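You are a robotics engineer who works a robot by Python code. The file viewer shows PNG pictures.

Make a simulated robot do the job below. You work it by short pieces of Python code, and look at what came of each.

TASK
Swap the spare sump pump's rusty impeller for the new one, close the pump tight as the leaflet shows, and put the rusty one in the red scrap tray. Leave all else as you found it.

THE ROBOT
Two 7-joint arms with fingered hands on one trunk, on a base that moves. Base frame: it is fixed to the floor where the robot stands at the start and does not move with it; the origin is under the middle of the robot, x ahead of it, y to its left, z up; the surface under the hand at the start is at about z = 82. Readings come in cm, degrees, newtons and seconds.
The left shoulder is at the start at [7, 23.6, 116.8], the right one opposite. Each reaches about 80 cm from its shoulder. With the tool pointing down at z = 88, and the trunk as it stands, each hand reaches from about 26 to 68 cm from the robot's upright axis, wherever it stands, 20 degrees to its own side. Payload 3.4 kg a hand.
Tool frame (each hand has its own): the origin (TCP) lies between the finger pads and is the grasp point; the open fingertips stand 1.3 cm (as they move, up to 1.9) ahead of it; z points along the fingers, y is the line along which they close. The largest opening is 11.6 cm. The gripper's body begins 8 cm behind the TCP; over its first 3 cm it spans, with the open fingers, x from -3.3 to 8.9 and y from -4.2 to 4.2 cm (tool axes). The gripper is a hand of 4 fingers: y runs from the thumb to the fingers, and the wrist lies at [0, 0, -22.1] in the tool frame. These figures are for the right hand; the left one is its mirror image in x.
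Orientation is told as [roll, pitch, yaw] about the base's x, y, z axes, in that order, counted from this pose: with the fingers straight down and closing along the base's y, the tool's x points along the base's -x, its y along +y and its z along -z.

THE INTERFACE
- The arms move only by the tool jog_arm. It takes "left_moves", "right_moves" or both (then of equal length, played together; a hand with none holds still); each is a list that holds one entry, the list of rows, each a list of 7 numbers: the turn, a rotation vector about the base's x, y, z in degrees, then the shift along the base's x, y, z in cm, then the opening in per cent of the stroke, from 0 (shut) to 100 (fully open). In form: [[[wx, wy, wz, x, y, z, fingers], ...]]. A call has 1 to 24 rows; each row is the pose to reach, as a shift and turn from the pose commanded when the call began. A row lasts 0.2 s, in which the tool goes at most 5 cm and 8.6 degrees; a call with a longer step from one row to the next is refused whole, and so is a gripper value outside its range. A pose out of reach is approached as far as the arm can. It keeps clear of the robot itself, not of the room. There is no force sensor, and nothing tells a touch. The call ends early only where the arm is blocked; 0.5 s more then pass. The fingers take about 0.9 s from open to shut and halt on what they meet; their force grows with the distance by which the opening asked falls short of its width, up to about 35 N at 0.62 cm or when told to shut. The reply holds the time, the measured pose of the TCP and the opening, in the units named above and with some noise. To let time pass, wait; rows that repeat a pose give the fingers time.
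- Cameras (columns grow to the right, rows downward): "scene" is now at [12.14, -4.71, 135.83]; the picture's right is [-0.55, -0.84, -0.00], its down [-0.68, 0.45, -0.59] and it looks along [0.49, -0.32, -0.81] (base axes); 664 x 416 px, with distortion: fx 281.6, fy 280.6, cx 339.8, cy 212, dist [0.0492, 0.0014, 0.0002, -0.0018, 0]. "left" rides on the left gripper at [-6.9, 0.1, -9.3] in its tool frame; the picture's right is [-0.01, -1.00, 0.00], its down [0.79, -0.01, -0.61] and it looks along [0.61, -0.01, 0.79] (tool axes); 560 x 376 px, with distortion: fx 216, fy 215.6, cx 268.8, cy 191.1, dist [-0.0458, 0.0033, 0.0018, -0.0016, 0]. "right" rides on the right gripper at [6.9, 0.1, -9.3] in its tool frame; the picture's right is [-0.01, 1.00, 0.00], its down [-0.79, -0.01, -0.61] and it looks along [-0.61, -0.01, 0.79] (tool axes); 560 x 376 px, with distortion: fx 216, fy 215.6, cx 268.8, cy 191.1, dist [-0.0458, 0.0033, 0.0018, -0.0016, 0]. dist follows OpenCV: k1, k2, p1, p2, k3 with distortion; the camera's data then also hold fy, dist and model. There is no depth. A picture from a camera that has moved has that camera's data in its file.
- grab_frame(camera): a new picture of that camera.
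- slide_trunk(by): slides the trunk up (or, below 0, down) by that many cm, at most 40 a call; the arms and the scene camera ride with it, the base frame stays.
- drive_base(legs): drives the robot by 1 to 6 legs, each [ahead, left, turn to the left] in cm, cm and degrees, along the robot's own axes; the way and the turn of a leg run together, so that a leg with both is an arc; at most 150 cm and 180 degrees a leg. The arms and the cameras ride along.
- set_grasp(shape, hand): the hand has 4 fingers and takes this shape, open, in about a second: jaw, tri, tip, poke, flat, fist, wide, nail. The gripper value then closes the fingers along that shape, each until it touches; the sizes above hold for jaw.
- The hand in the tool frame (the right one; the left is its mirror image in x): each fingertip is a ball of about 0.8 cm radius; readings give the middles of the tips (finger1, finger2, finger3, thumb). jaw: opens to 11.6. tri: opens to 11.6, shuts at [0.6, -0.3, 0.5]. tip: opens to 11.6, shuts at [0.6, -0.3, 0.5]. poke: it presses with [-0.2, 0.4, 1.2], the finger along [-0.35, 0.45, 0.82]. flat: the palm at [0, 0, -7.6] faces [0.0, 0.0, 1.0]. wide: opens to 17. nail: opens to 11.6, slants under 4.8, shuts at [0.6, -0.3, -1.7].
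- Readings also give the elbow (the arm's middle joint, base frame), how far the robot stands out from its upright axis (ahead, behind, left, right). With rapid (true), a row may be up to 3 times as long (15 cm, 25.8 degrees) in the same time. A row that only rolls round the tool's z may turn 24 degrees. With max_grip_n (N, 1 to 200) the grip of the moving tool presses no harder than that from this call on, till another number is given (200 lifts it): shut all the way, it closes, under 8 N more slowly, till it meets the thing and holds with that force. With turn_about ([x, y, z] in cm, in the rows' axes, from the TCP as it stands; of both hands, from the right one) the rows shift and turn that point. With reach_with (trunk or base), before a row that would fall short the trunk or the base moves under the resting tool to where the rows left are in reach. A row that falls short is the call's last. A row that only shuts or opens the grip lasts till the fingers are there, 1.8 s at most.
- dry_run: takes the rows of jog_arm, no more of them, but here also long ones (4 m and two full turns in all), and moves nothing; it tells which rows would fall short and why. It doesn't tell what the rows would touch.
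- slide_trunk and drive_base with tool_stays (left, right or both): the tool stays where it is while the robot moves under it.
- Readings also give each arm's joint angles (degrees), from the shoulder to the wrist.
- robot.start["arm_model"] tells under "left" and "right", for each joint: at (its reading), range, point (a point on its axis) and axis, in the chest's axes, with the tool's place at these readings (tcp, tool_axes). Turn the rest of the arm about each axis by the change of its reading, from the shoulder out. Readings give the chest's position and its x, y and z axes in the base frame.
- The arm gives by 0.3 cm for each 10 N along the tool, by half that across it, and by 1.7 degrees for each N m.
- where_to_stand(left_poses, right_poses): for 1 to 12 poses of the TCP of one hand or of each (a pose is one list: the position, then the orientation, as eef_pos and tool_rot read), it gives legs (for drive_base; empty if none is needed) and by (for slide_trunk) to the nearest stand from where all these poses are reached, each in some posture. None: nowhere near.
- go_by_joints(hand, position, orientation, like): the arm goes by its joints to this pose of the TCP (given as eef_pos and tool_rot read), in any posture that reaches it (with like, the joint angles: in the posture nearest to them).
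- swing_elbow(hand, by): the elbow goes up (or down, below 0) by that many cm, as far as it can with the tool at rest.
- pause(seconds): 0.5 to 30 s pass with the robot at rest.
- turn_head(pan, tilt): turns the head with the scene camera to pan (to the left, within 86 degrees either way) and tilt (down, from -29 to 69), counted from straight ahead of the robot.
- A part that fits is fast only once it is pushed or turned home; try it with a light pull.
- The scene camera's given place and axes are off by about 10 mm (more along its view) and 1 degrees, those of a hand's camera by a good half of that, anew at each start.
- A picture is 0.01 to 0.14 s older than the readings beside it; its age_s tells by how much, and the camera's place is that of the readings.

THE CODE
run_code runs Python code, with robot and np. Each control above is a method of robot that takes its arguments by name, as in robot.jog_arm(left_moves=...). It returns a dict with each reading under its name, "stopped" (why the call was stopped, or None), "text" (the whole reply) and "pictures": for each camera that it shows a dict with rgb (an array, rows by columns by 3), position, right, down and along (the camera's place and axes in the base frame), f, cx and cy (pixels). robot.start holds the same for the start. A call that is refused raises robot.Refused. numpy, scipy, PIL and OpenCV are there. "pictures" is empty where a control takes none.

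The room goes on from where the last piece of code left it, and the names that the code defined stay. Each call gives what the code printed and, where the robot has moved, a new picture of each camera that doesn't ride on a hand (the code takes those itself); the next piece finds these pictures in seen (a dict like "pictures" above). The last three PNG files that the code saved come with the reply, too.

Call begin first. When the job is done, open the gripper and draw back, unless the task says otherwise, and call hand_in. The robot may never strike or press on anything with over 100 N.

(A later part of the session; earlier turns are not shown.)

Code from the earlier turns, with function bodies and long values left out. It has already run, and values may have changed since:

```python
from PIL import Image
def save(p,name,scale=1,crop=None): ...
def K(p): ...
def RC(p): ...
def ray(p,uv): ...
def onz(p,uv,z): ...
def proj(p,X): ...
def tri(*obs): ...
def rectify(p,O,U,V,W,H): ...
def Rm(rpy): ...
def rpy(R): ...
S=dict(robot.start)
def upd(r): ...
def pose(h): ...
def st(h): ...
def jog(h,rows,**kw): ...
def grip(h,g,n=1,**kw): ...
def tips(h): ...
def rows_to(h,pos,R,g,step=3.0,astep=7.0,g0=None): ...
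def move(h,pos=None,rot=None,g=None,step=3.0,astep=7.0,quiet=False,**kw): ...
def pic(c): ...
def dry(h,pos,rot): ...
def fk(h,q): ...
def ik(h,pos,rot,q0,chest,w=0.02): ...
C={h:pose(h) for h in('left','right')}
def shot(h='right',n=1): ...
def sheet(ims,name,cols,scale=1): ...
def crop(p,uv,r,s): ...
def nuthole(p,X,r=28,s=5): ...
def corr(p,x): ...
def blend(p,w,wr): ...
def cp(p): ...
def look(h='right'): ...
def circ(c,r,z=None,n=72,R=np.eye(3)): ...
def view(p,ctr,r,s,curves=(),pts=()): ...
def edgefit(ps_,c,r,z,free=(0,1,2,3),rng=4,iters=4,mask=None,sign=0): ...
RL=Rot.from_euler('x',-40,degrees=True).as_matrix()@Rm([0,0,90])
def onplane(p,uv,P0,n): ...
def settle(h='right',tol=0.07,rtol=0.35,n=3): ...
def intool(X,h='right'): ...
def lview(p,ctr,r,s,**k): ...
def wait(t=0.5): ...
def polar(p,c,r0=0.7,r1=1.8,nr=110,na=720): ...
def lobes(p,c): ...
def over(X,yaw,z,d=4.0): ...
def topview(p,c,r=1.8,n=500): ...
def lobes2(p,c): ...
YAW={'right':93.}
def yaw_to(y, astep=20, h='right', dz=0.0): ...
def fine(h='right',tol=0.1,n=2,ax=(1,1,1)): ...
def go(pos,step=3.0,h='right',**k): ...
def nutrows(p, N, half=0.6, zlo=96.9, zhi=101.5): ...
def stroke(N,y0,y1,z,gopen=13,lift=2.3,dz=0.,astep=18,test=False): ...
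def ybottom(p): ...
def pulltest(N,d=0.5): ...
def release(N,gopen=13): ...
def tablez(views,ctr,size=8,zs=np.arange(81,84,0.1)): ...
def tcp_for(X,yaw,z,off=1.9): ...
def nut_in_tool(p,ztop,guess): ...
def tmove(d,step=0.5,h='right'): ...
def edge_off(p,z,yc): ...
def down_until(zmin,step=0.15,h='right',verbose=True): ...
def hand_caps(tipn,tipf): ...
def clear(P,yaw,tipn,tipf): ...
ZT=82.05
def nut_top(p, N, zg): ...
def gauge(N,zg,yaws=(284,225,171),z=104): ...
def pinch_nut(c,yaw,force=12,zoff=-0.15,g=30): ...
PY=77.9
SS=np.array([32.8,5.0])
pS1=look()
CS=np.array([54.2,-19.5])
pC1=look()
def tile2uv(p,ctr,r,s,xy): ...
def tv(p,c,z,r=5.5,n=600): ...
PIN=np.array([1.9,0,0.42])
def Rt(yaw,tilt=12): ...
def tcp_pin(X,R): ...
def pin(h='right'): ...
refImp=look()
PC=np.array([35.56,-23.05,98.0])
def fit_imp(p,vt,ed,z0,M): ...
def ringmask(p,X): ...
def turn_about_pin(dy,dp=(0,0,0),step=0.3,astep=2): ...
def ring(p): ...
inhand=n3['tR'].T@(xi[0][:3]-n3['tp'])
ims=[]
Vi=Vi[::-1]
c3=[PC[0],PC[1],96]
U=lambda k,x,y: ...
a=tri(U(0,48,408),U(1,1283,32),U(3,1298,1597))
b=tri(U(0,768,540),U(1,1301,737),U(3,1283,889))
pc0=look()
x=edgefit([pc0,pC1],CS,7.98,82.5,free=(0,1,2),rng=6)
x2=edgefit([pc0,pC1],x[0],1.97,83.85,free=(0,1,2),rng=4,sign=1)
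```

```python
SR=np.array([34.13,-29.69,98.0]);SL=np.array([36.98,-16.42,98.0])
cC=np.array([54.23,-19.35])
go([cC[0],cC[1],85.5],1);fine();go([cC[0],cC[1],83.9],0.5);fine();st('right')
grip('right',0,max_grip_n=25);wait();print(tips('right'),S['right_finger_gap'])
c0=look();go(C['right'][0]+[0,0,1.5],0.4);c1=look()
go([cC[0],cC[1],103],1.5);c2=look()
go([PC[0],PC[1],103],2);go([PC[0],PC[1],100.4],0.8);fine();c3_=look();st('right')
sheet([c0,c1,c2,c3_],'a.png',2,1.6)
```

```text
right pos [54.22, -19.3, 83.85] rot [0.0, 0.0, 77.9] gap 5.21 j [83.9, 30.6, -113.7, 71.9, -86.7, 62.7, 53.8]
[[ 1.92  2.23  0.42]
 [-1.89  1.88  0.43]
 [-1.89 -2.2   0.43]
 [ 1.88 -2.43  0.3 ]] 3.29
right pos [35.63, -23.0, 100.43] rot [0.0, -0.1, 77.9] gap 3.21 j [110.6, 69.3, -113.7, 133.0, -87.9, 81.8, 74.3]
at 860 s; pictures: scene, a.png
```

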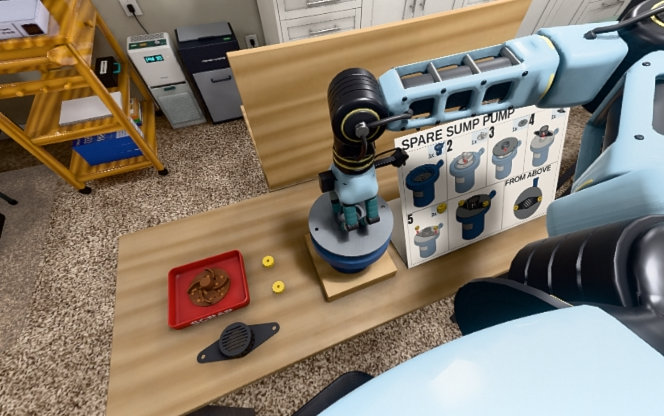

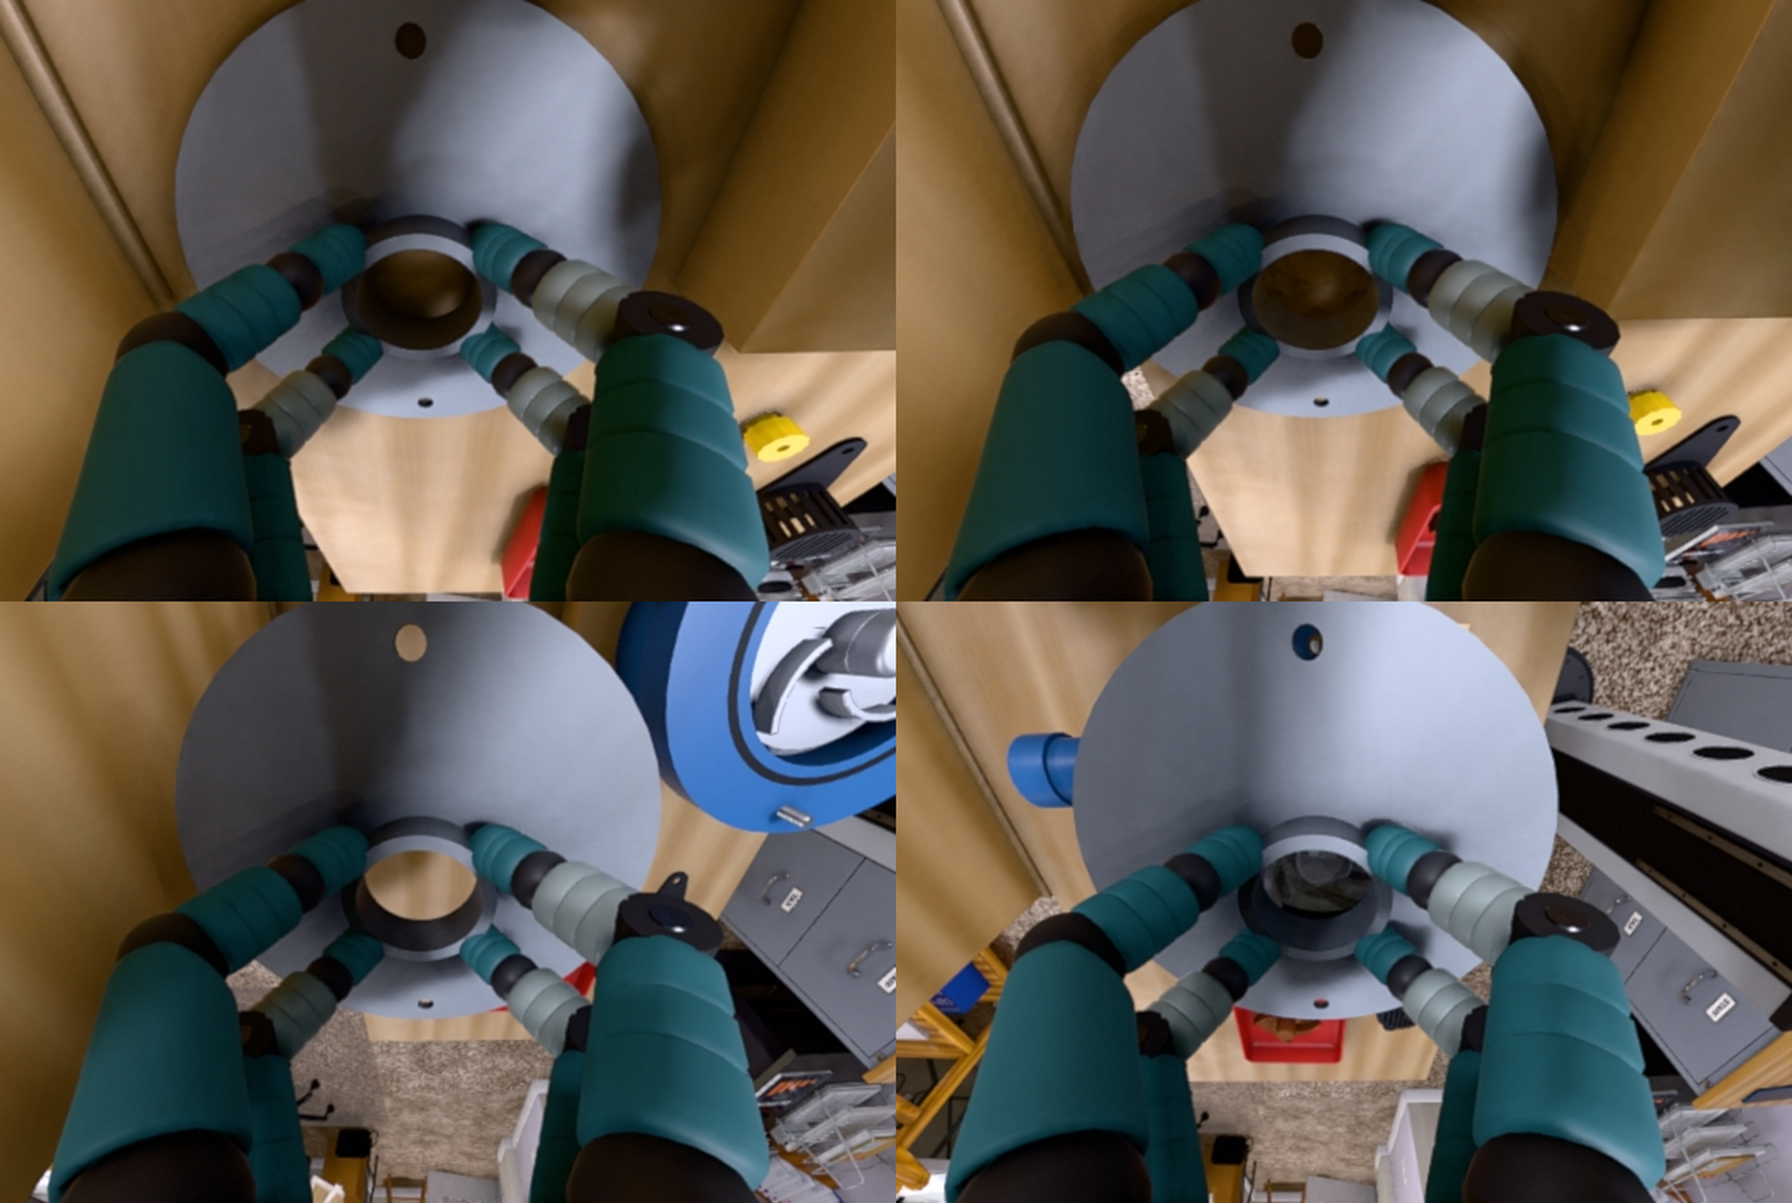

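```python
def totool(p,X): return p['tR'].T@(np.array(X)-p['tp'])
def platemask(p,X):
    t=totool(p,X);return (t[0]>1.5 and t[0]<7.6) or (t[0]<-6.5)
for q in (c2,c1,c3_):
    pl_=edgefit([q],q['tp'],7.98,q['tp'][2]-1.35,free=(0,1,2),rng=4,mask=platemask)[0];print('plate',totool(q,pl_[:3]))
q=c2;pl_=edgefit([q],q['tp'],7.98,q['tp'][2]-1.35,free=(0,1,2),rng=4,mask=platemask)[0]
h1=edgefit([q],onz(q,(410/1.6,42/1.6),pl_[2]),0.37,pl_[2],free=(0,1,3),rng=3)[0]
h2=edgefit([q],onz(q,(425/1.6,401/1.6),pl_[2]),h1[3],pl_[2],free=(0,1),rng=2)[0]
H1,H2=totool(q,h1[:3]),totool(q,h2[:3]);print(H1,H2,h1[3],np.linalg.norm(H1-H2))
sheet([view(q,h1[:3],20,12,[circ(h1[:3],h1[3])]),view(q,h2[:3],20,12,[circ(h2[:3],h2[3])]),view(c3_,(257,26),20,12,[],[SR])],'a.png',3)
move('left',[38,-4,98.5],RL,quiet=True)
pl=look('left');Image.fromarray(lview(pl,SL,50,8)).save('b.png')
```

```text
plate [ 0.08 -0.07  1.3 ]
plate [ 0.13 -0.09  1.34]
plate [ 0.09 -0.09  1.31]
[ 6.86 -0.11  1.29] [-6.66 -0.03  1.31] 0.362136204583175 13.521644372716777
at 864 s; pictures: scene, a.png, b.png
```

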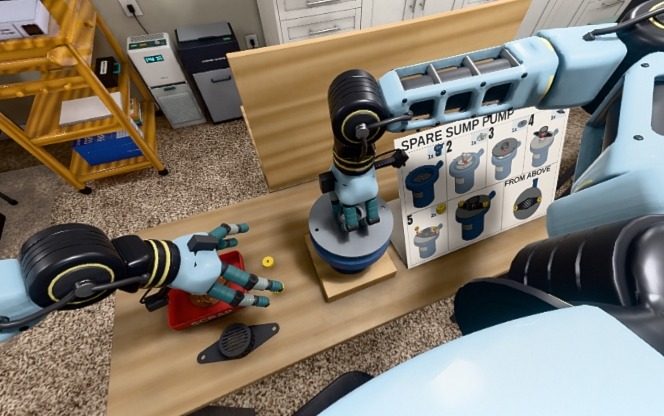

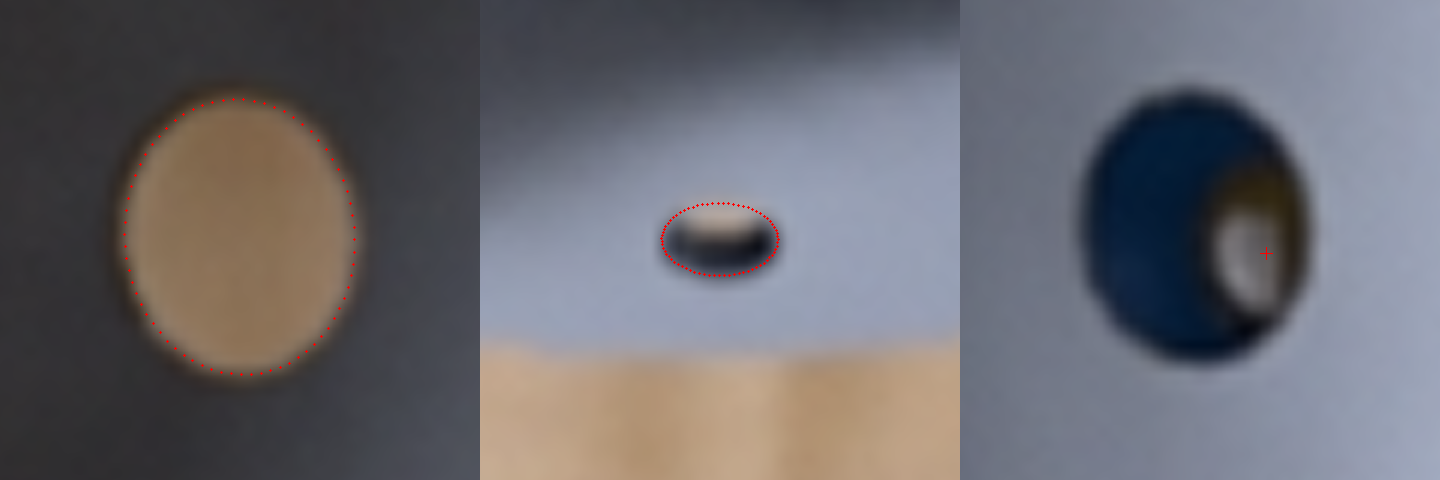

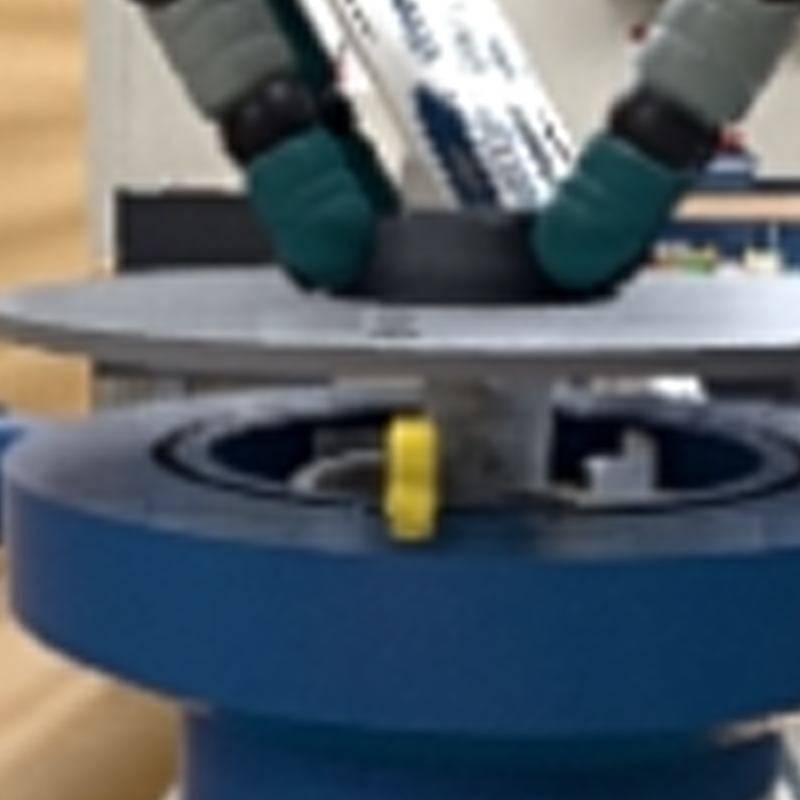

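```python
def chk(ctr=(257,26)):
    p=look();pl=pic('left');st('right');print('SR in tool',totool(p,SR),'SL',totool(p,SL))
    a=view(p,ctr,20,14);b=lview(pl,[SL[0],SL[1],98.3],20,14)
    return p,[a,b]
tmove([-0.07,0.19,0.45],0.3)
p,ims=chk();sheet(ims,'a.png',2)
```

```text
right pos [35.53, -22.86, 100.02] rot [0.1, -0.1, 77.9] gap 3.21 j [109.2, 69.2, -113.6, 133.5, -89.1, 81.2, 75.0]
SR in tool [ 6.98 -0.07  2.01] SL [-6.6  -0.07  2.03]
at 866 s; pictures: scene, a.png
```

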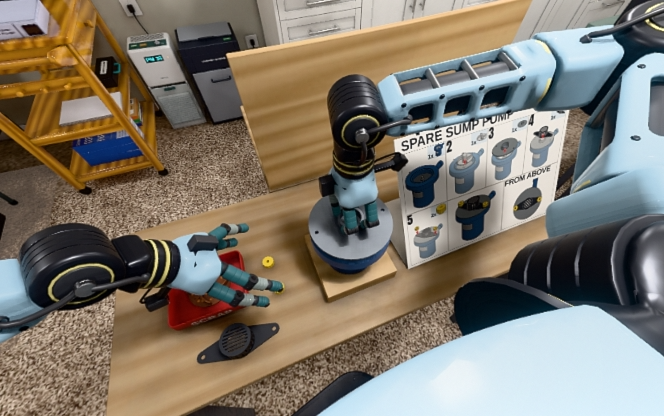

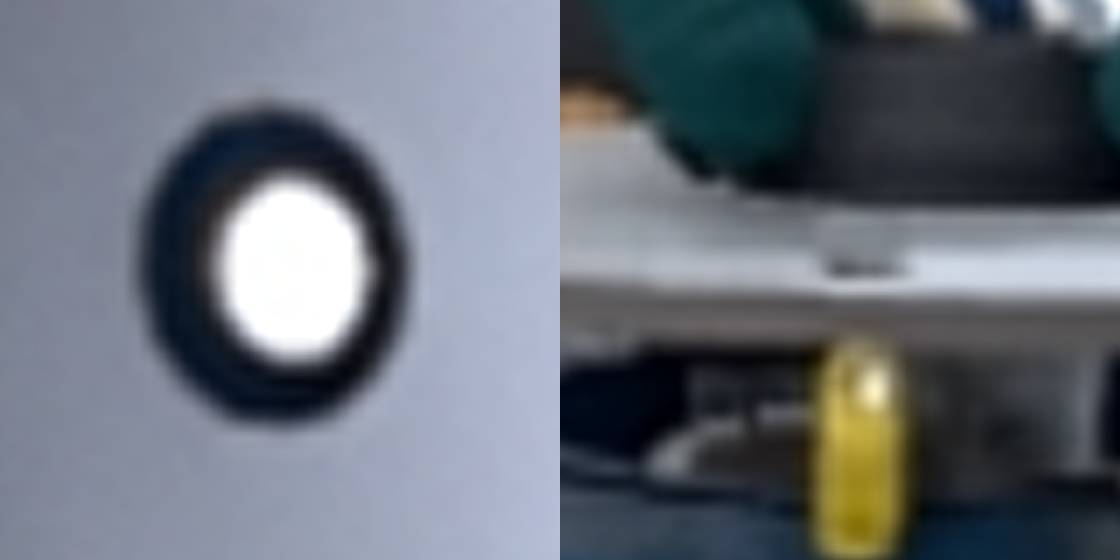

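```python
ims=[]
for k,d in enumerate((0.3,0.3,0.4)):
    go(C['right'][0]-[0,0,d],0.15);print(C['right'][0][2]);p,i2=chk();ims+=i2
sheet(ims,'a.png',2,0.8)
```

```text
99.65
right pos [35.5, -22.88, 99.77] rot [0.1, -0.1, 77.9] gap 3.21 j [108.9, 69.1, -113.8, 133.6, -89.5, 80.9, 75.2]
SR in tool [ 6.95 -0.09  1.76] SL [-6.62 -0.1   1.78]
99.35000000000001
right pos [35.39, -23.02, 99.47] rot [-0.1, -0.2, 77.8] gap 3.19 j [108.6, 69.3, -114.0, 133.8, -90.0, 80.6, 75.3]
SR in tool [ 6.79 -0.18  1.45] SL [-6.78 -0.16  1.49]
98.95
right pos [35.37, -22.85, 99.06] rot [0.0, -0.2, 77.8] gap 3.19 j [107.9, 69.1, -114.3, 133.5, -90.7, 80.0, 75.3]
SR in tool [ 6.95 -0.23  1.04] SL [-6.62 -0.21  1.08]
at 871 s; pictures: scene, a.png
```

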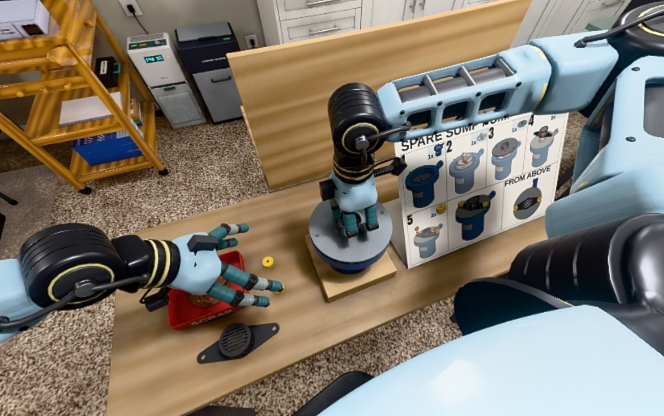

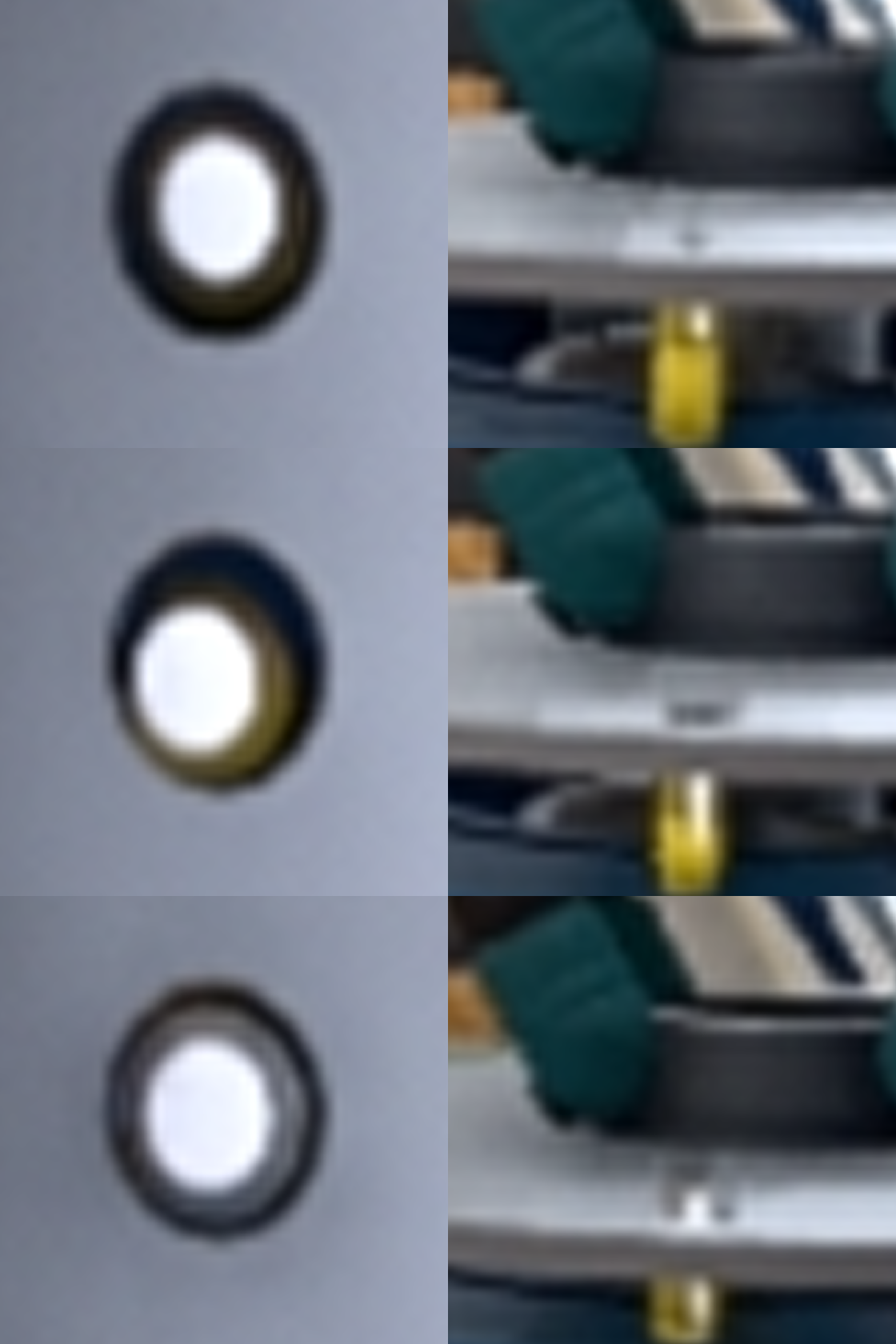

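```python
tmove([0,-0.04,0])
for z in (98.55,98.25,98.0):
    go([C['right'][0][0],C['right'][0][1],z],0.15);wait();print(z,S['right_eef_pos'])
go(C['right'][0]+[0,0,0.2],0.2);grip('right',45);go(C['right'][0]+[0,0,4.8],1);grip('right',80)
pl=look('left');V=[look()];yaw_to(168);V.append(look());yaw_to(PY)
print(edgefit(V,PC,7.98,96.96,free=(0,1,2),rng=4),edgefit(V,PC,1.97,98.32,free=(0,1,2),rng=4,sign=1))
sheet([lview(pl,[PC[0],PC[1],97],75,5),view(V[1],[PC[0],PC[1],97],125,3)],'a.png',2)
```

```text
98.55 [35.45, -22.94, 98.48]
98.25 [35.66, -22.82, 98.29]
98.0 [35.67, -22.77, 98.27]
(array([ 35.65, -23.03,  97.06,   7.98]), 153, 0.027943396655757624) (array([ 35.67, -23.05,  98.49,   1.97]), 157, 0.012978092939035957)
at 887 s; pictures: scene, a.png
```

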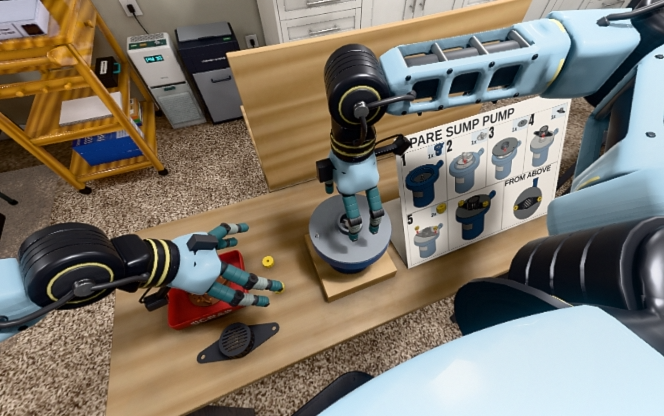

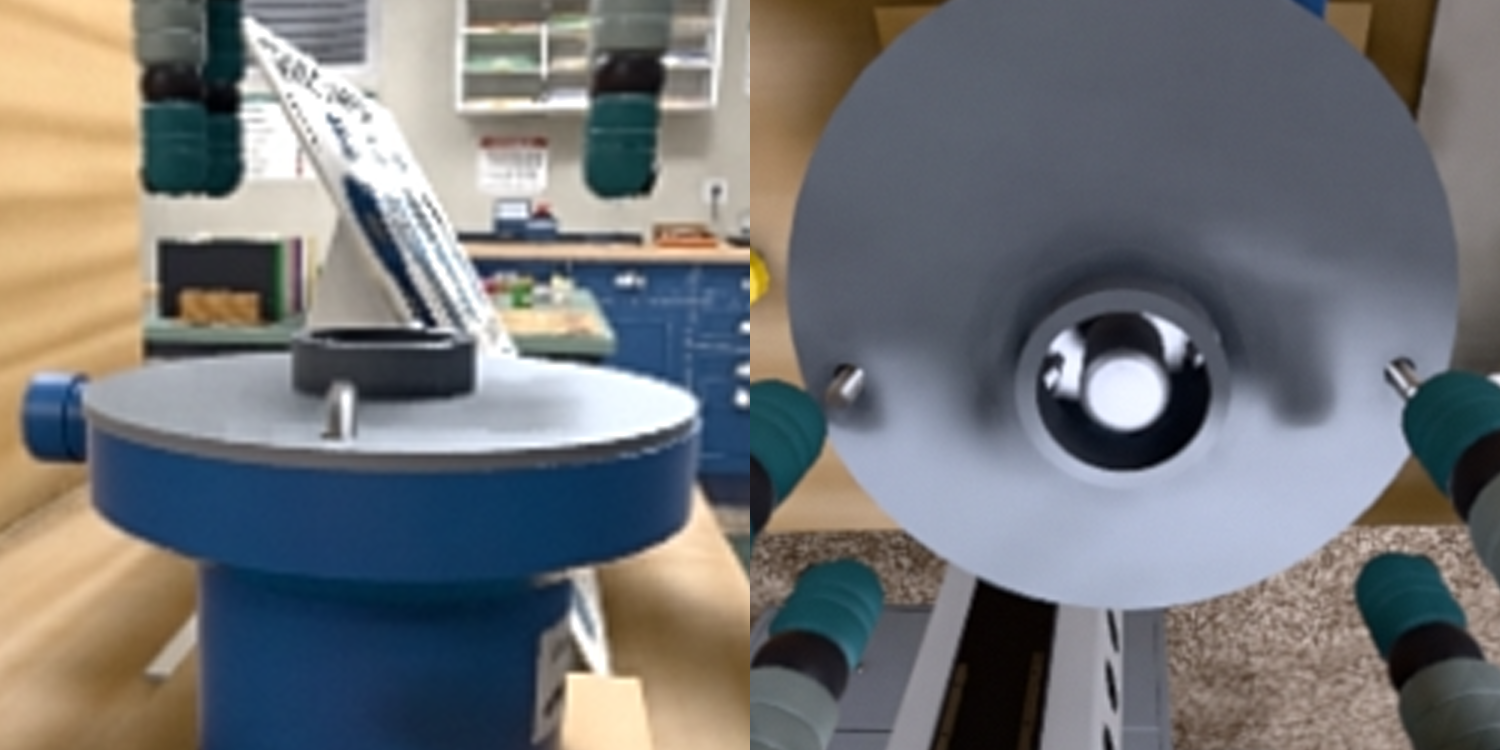

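```python
move('left',[40,12,106],RL,quiet=True);move('left',[42,28,108],RL,quiet=True)
grip('right',55);go([35,-8,104],3);go([SS[0],SS[1],100],3);go([SS[0],SS[1],88],2);fine();p=look();st('right');print(S['right_elbow'])
x=edgefit([p,pS1],SS,2.91,85.27,free=(0,1,2),rng=6);print(x);cS=x[0][:2]
go([cS[0],cS[1],86.3],1);fine();go([cS[0],cS[1],84.42],0.5);fine();st('right')
grip('right',0,max_grip_n=15);wait();print(tips('right'),S['right_finger_gap'])
s0=look();go(C['right'][0]+[0,0,2.5],0.5);s1=look()
sheet([s0,s1],'a.png',2,1.6)
```

```text
right pos [32.86, 5.05, 87.97] rot [0.0, 0.1, 77.9] gap 6.43 j [93.9, 2.1, -116.9, 102.5, -92.1, 63.2, 112.2]
[34.35, -22.08, 123.94]
(array([33.06,  5.04, 85.33,  2.91]), 148, 0.03149237527159099)
right pos [33.16, 5.03, 84.52] rot [-0.1, 0.1, 77.9] gap 6.43 j [89.6, 0.6, -120.2, 98.7, -95.6, 60.3, 111.8]
[[ 1.9   2.85  0.48]
 [-1.87  2.9   0.52]
 [-1.9  -2.74  0.38]
 [ 1.91 -2.72  0.36]] 4.05
at 912 s; pictures: scene, a.png
```

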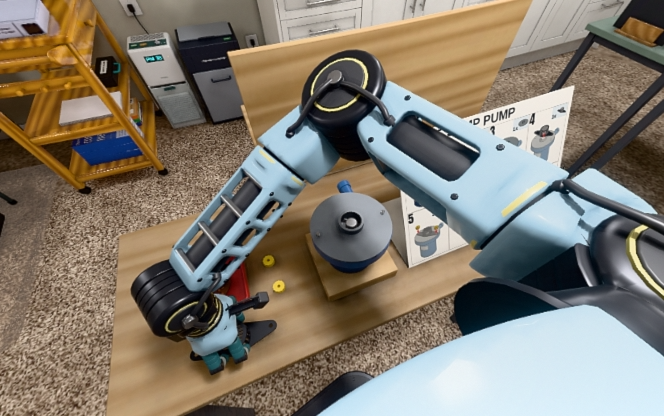

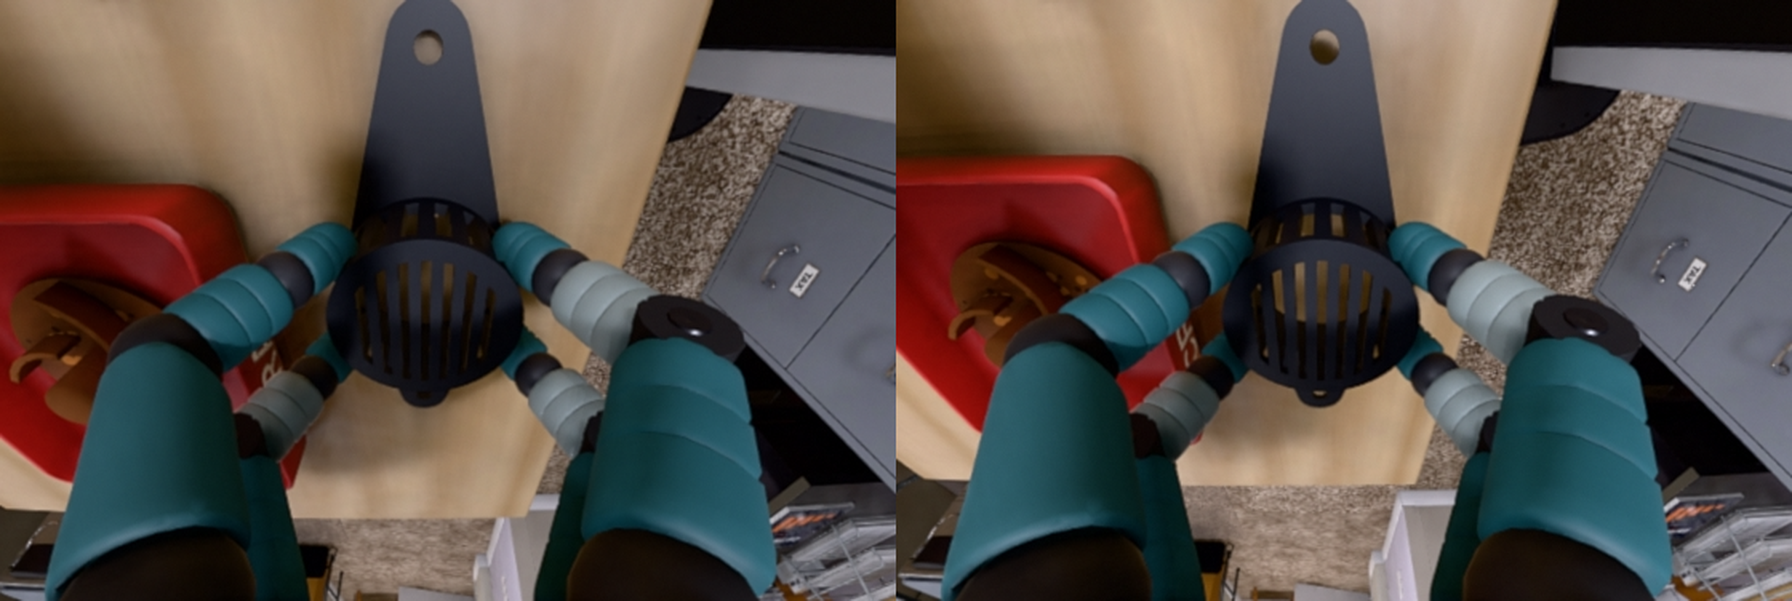

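```python
go([cS[0],cS[1],100],2.5);go([35,-8,104.5],3);s2=look();go([PC[0],PC[1],104.5],3)
q=s1
cg=edgefit([q],q['tp'],2.91,q['tp'][2]+0.85,free=(0,1,2),rng=4)[0];print('cage',totool(q,cg[:3]))
zw=q['tp'][2]-(84.47-ZT-0.22)
h1=edgefit([q],onz(q,(428/1.6,47/1.6),zw),0.37,zw,free=(0,1,3),rng=3)[0]
h2=edgefit([q],onz(q,(424/1.6,393/1.6),zw),0.37,zw,free=(0,1),rng=2)[0]
H1,H2=totool(q,h1[:3]),totool(q,h2[:3]);print(H1,H2,h1[3],np.linalg.norm(H1-H2))
sheet([view(q,h1[:3],20,12,[circ(h1[:3],h1[3])]),view(q,h2[:3],20,12,[circ(h2[:3],h2[3])]),view(s2,proj(q,h1[:3])[0],20,12),view(s2,proj(q,h2[:3])[0],20,12)],'a.png',4)
```

```text
cage [-0.07  0.05 -1.03]
[6.76 0.25 2.21] [-6.87 -0.18  2.19] 0.37677903084205616 13.634288958869735
at 920 s; pictures: scene, a.png
```

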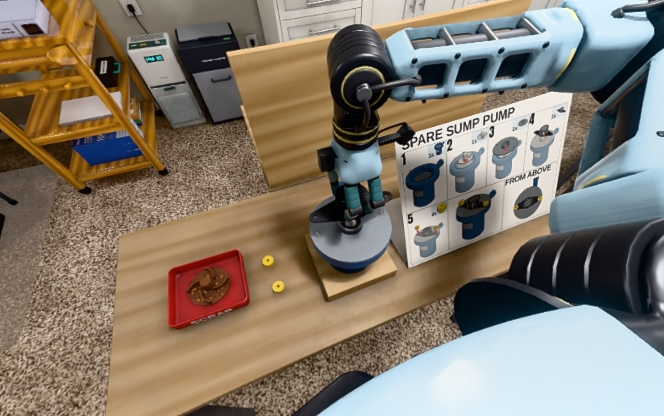

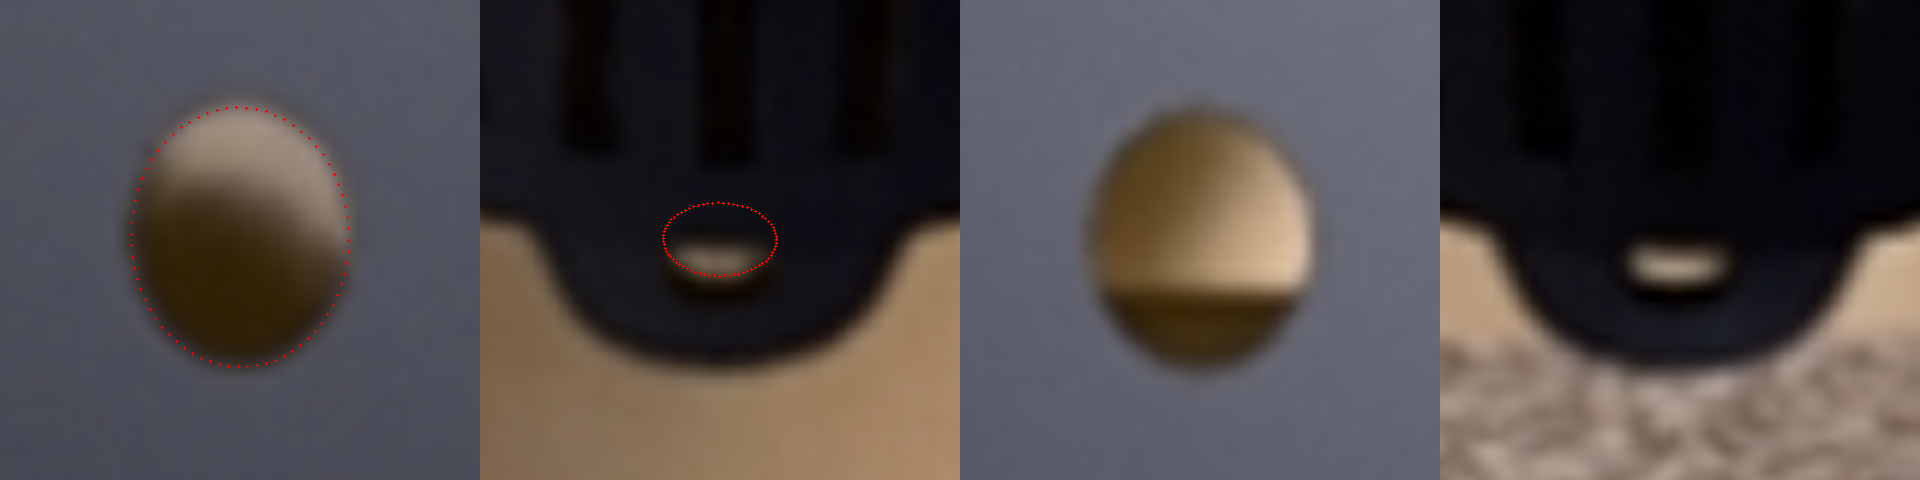

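```python
yS=79.7;Rs=Rm([0,0,yS]);tS=np.array([PC[0],PC[1],0])-Rs@np.array([-0.03,0.04,0])
move('right',[tS[0],tS[1],101.0],Rs,step=0.8);YAW['right']=yS;fine()
move('left',[40,10,104],RL,quiet=True);move('left',[38,-4,99.5],RL,quiet=True)
uvh=proj(s1,h1[:3])[0]
p,ims=chk(uvh);sheet(ims,'a.png',2)
```

```text
right pos [35.51, -23.06, 100.98] rot [0.2, -0.1, 79.5] gap 4.1 j [110.9, 69.7, -112.8, 133.0, -86.7, 82.8, 72.2]
right pos [35.5, -23.11, 100.99] rot [0.1, -0.1, 79.5] gap 4.1 j [110.1, 69.6, -113.4, 133.1, -87.9, 81.9, 72.5]
SR in tool [6.72 0.14 2.98] SL [-6.84 -0.24  3.  ]
at 928 s; pictures: scene, a.png
```

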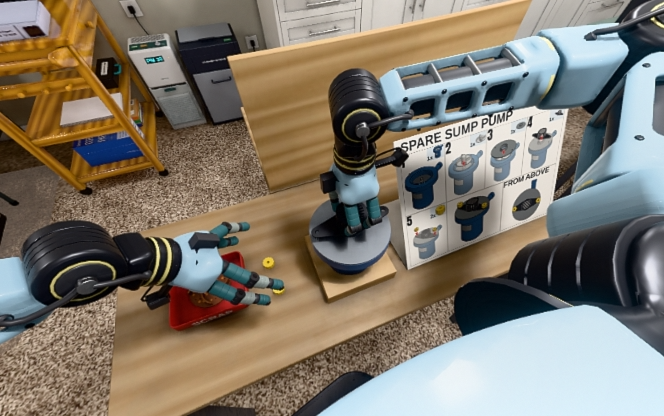

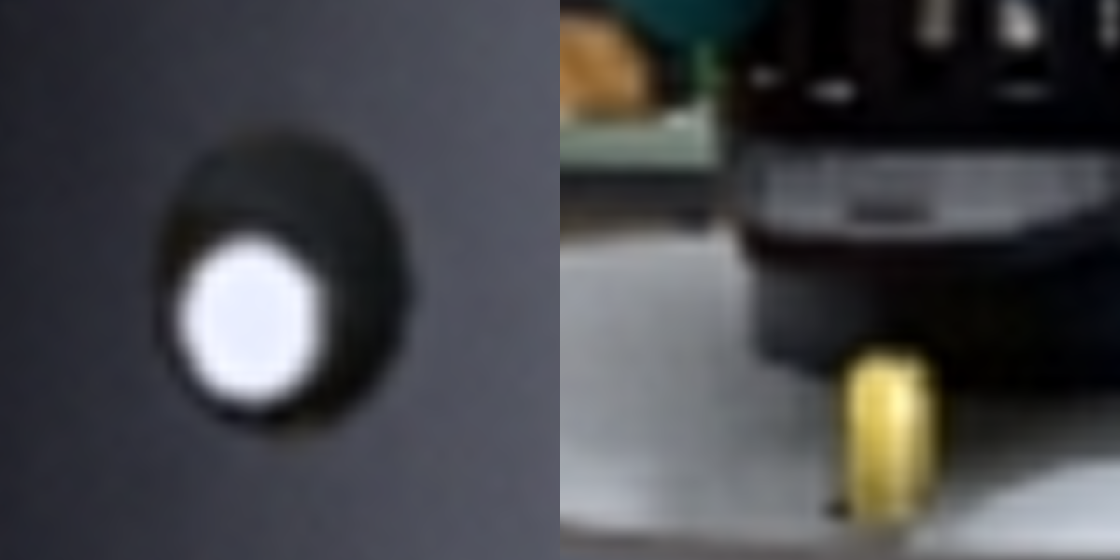

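```python
Rs=Rm([0,0,yS+0.38]);move('right',C['right'][0]+Rs@np.array([-0.09,-0.045,0.45]),Rs,step=0.25,quiet=True);YAW['right']=yS+0.38
p,ims=chk(uvh);sheet(ims,'a.png',2)
```

```text
right pos [35.8, -22.95, 100.67] rot [0.3, 0.0, 79.9] gap 4.1 j [109.4, 68.9, -113.6, 132.5, -88.3, 81.4, 72.1]
SR in tool [6.93 0.45 2.67] SL [-6.64 -0.03  2.67]
at 930 s; pictures: scene, a.png
```

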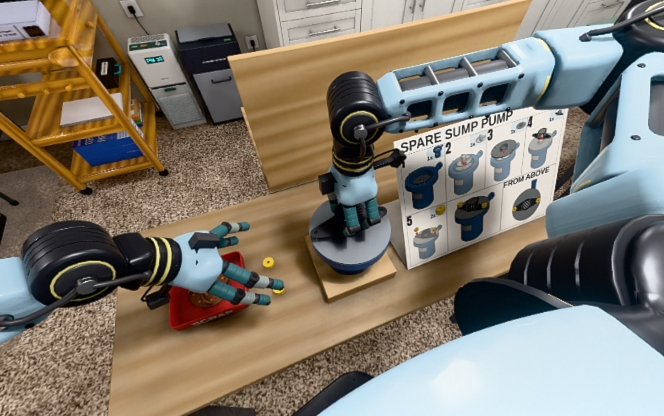

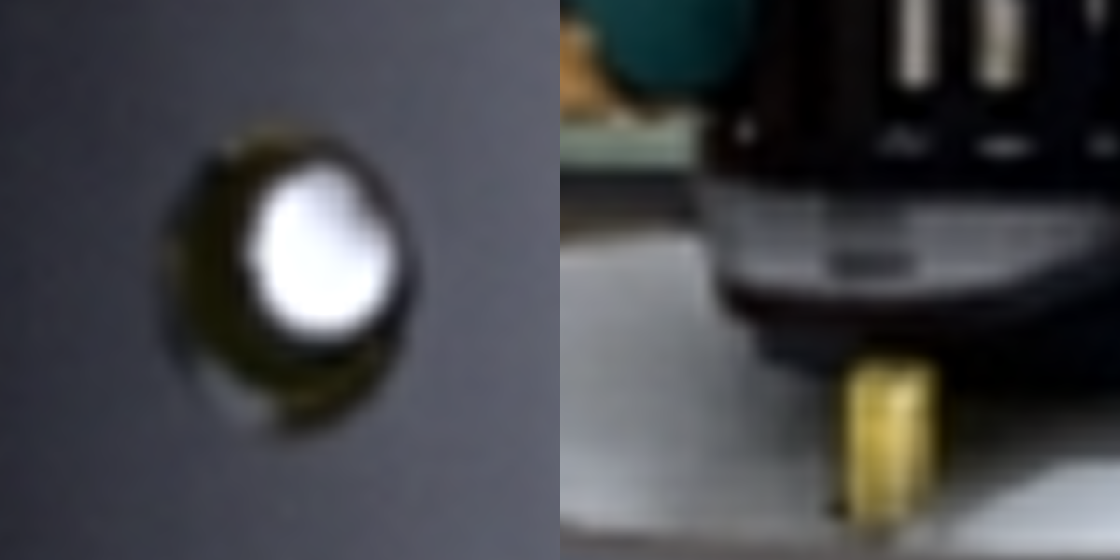

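```python
tmove([0.05,0.1,0.1]);p,ims=chk(uvh);sheet(ims,'a.png',2)
```

```text
right pos [35.52, -22.89, 100.6] rot [0.3, 0.0, 79.9] gap 4.1 j [109.3, 68.9, -113.6, 132.8, -88.5, 81.3, 72.4]
SR in tool [6.94 0.16 2.6 ] SL [-6.63 -0.32  2.6 ]
at 931 s; pictures: scene, a.png
```

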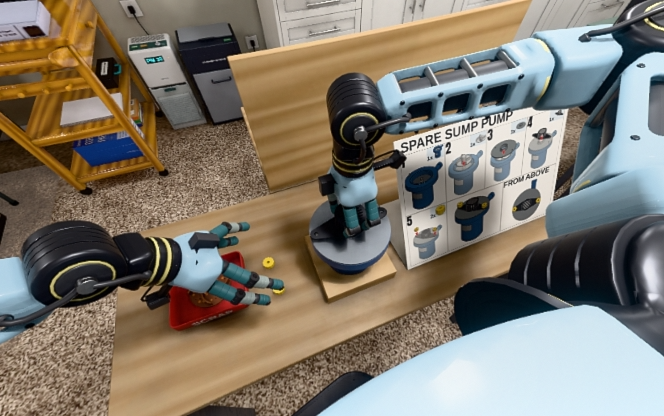

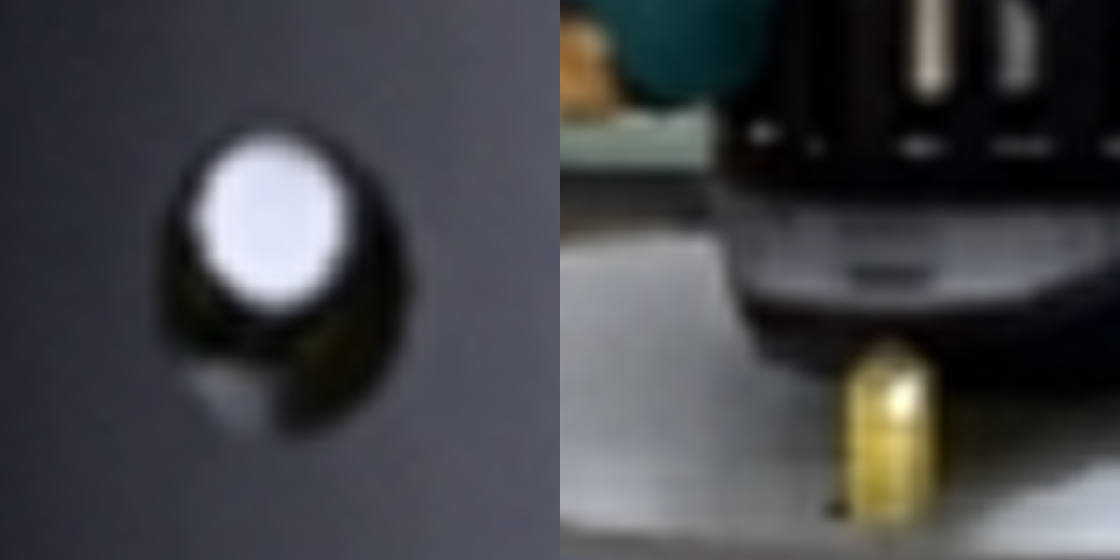

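```python
tmove([0.11,0.0,0.1]);p,ims=chk(uvh);sheet(ims,'a.png',2)
```

```text
right pos [35.61, -22.99, 100.33] rot [0.3, -0.1, 79.9] gap 4.1 j [109.1, 69.1, -113.8, 132.9, -88.8, 81.1, 72.3]
SR in tool [6.86 0.27 2.32] SL [-6.7  -0.21  2.34]
at 933 s; pictures: scene, a.png
```

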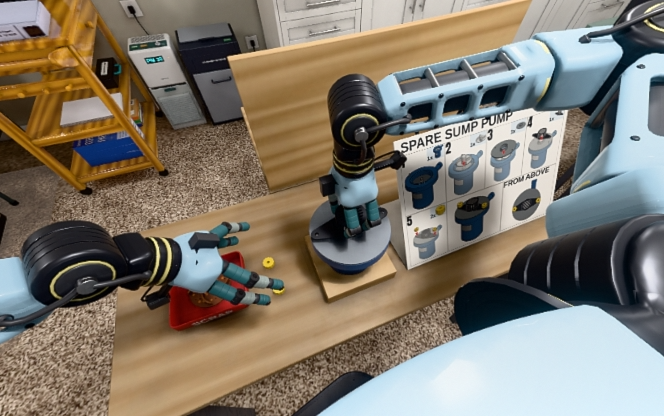

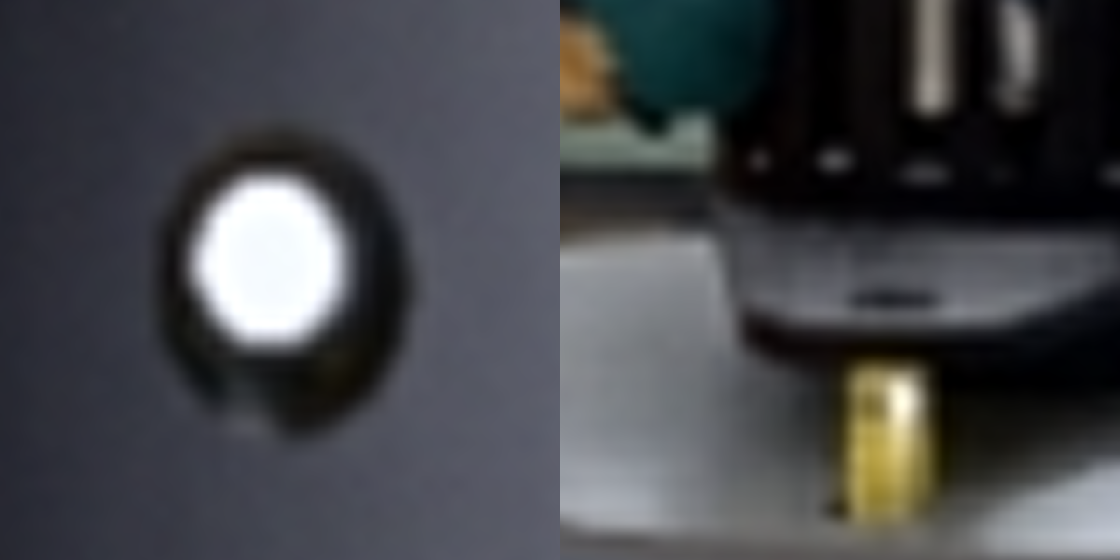

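```python
tmove([0.04,-0.03,0.45],0.15);print(C['right'][0][2]);p,ims=chk(uvh)
if S['right_eef_pos'][2]-C['right'][0][2]<0.25:
    tmove([0,0,0.45],0.15);print(C['right'][0][2]);p,i2=chk(uvh);ims+=i2
sheet(ims,'a.png',2,0.8)
```

```text
99.9
right pos [35.58, -23.11, 99.89] rot [0.3, -0.1, 79.9] gap 4.1 j [108.6, 69.6, -114.1, 133.0, -89.6, 80.7, 72.1]
SR in tool [6.74 0.26 1.88] SL [-6.83 -0.22  1.9 ]
99.45
right pos [35.75, -23.12, 99.4] rot [0.3, 0.0, 79.9] gap 4.1 j [107.9, 69.0, -114.4, 132.5, -90.2, 80.1, 72.2]
SR in tool [6.75 0.44 1.4 ] SL [-6.81 -0.04  1.4 ]
at 937 s; pictures: scene, a.png
```

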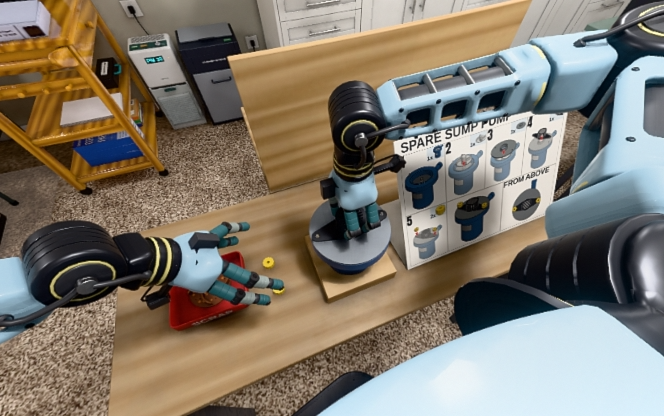

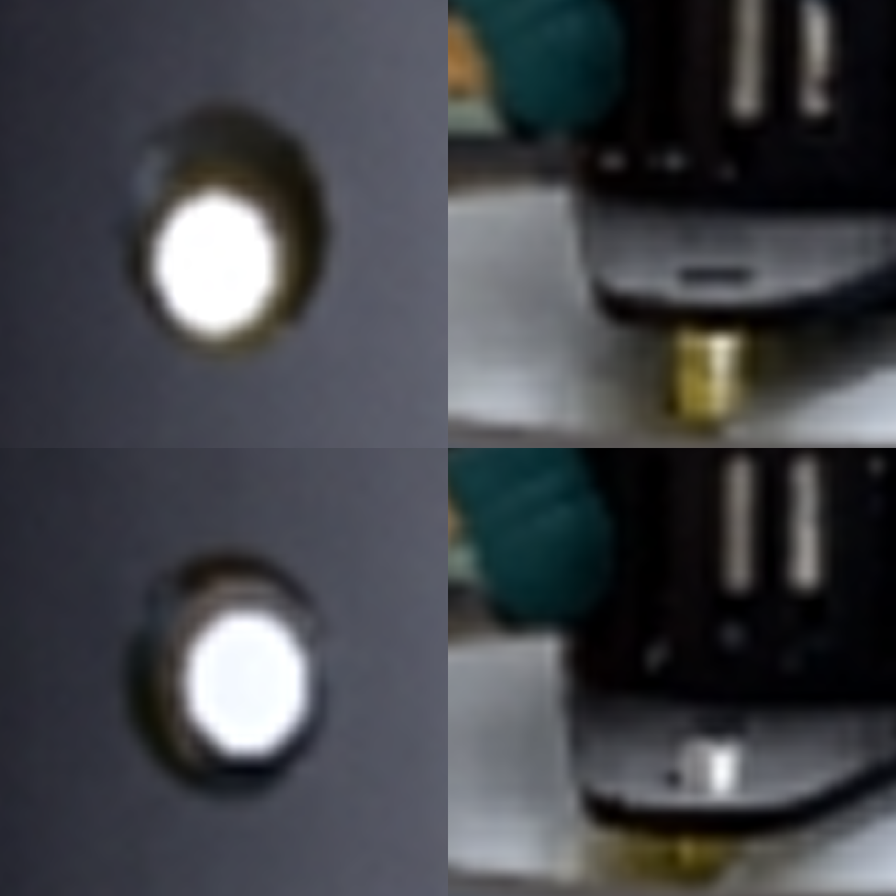

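```python
tmove([-0.04,0.03,0.3],0.15);wait();print(C['right'][0][2],S['right_eef_pos'])
tmove([0,0,0.25],0.15);wait();print(C['right'][0][2],S['right_eef_pos'])
go(C['right'][0]+[0,0,0.15],0.2);grip('right',55);go(C['right'][0]+[0,0,4.5],1);grip('right',80)
pl=look('left');V=[]
for y in (0,78,168,258): yaw_to(y);V.append(look())
print(edgefit(V,PC,7.98,96.96,free=(0,1,2),rng=4),edgefit(V,PC,2.91,100.17,free=(0,1,2),rng=4))
Vst=V
sheet([lview(pl,[PC[0],PC[1],97],75,5),view(V[2],[PC[0],PC[1],97],125,3)],'a.png',2)
sheet([view(q,X,22,10,[],[X]) for X in(SL,SR) for q in V],'b.png',4)
```

```text
99.15 [35.59, -23.07, 99.27]
98.9 [35.68, -23.06, 99.06]
(array([ 35.61, -22.99,  96.98,   7.98]), 312, 0.02423186978952163) (array([ 35.55, -22.97, 100.23,   2.91]), 310, 0.025341080970785468)
at 953 s; pictures: scene, a.png, b.png
```

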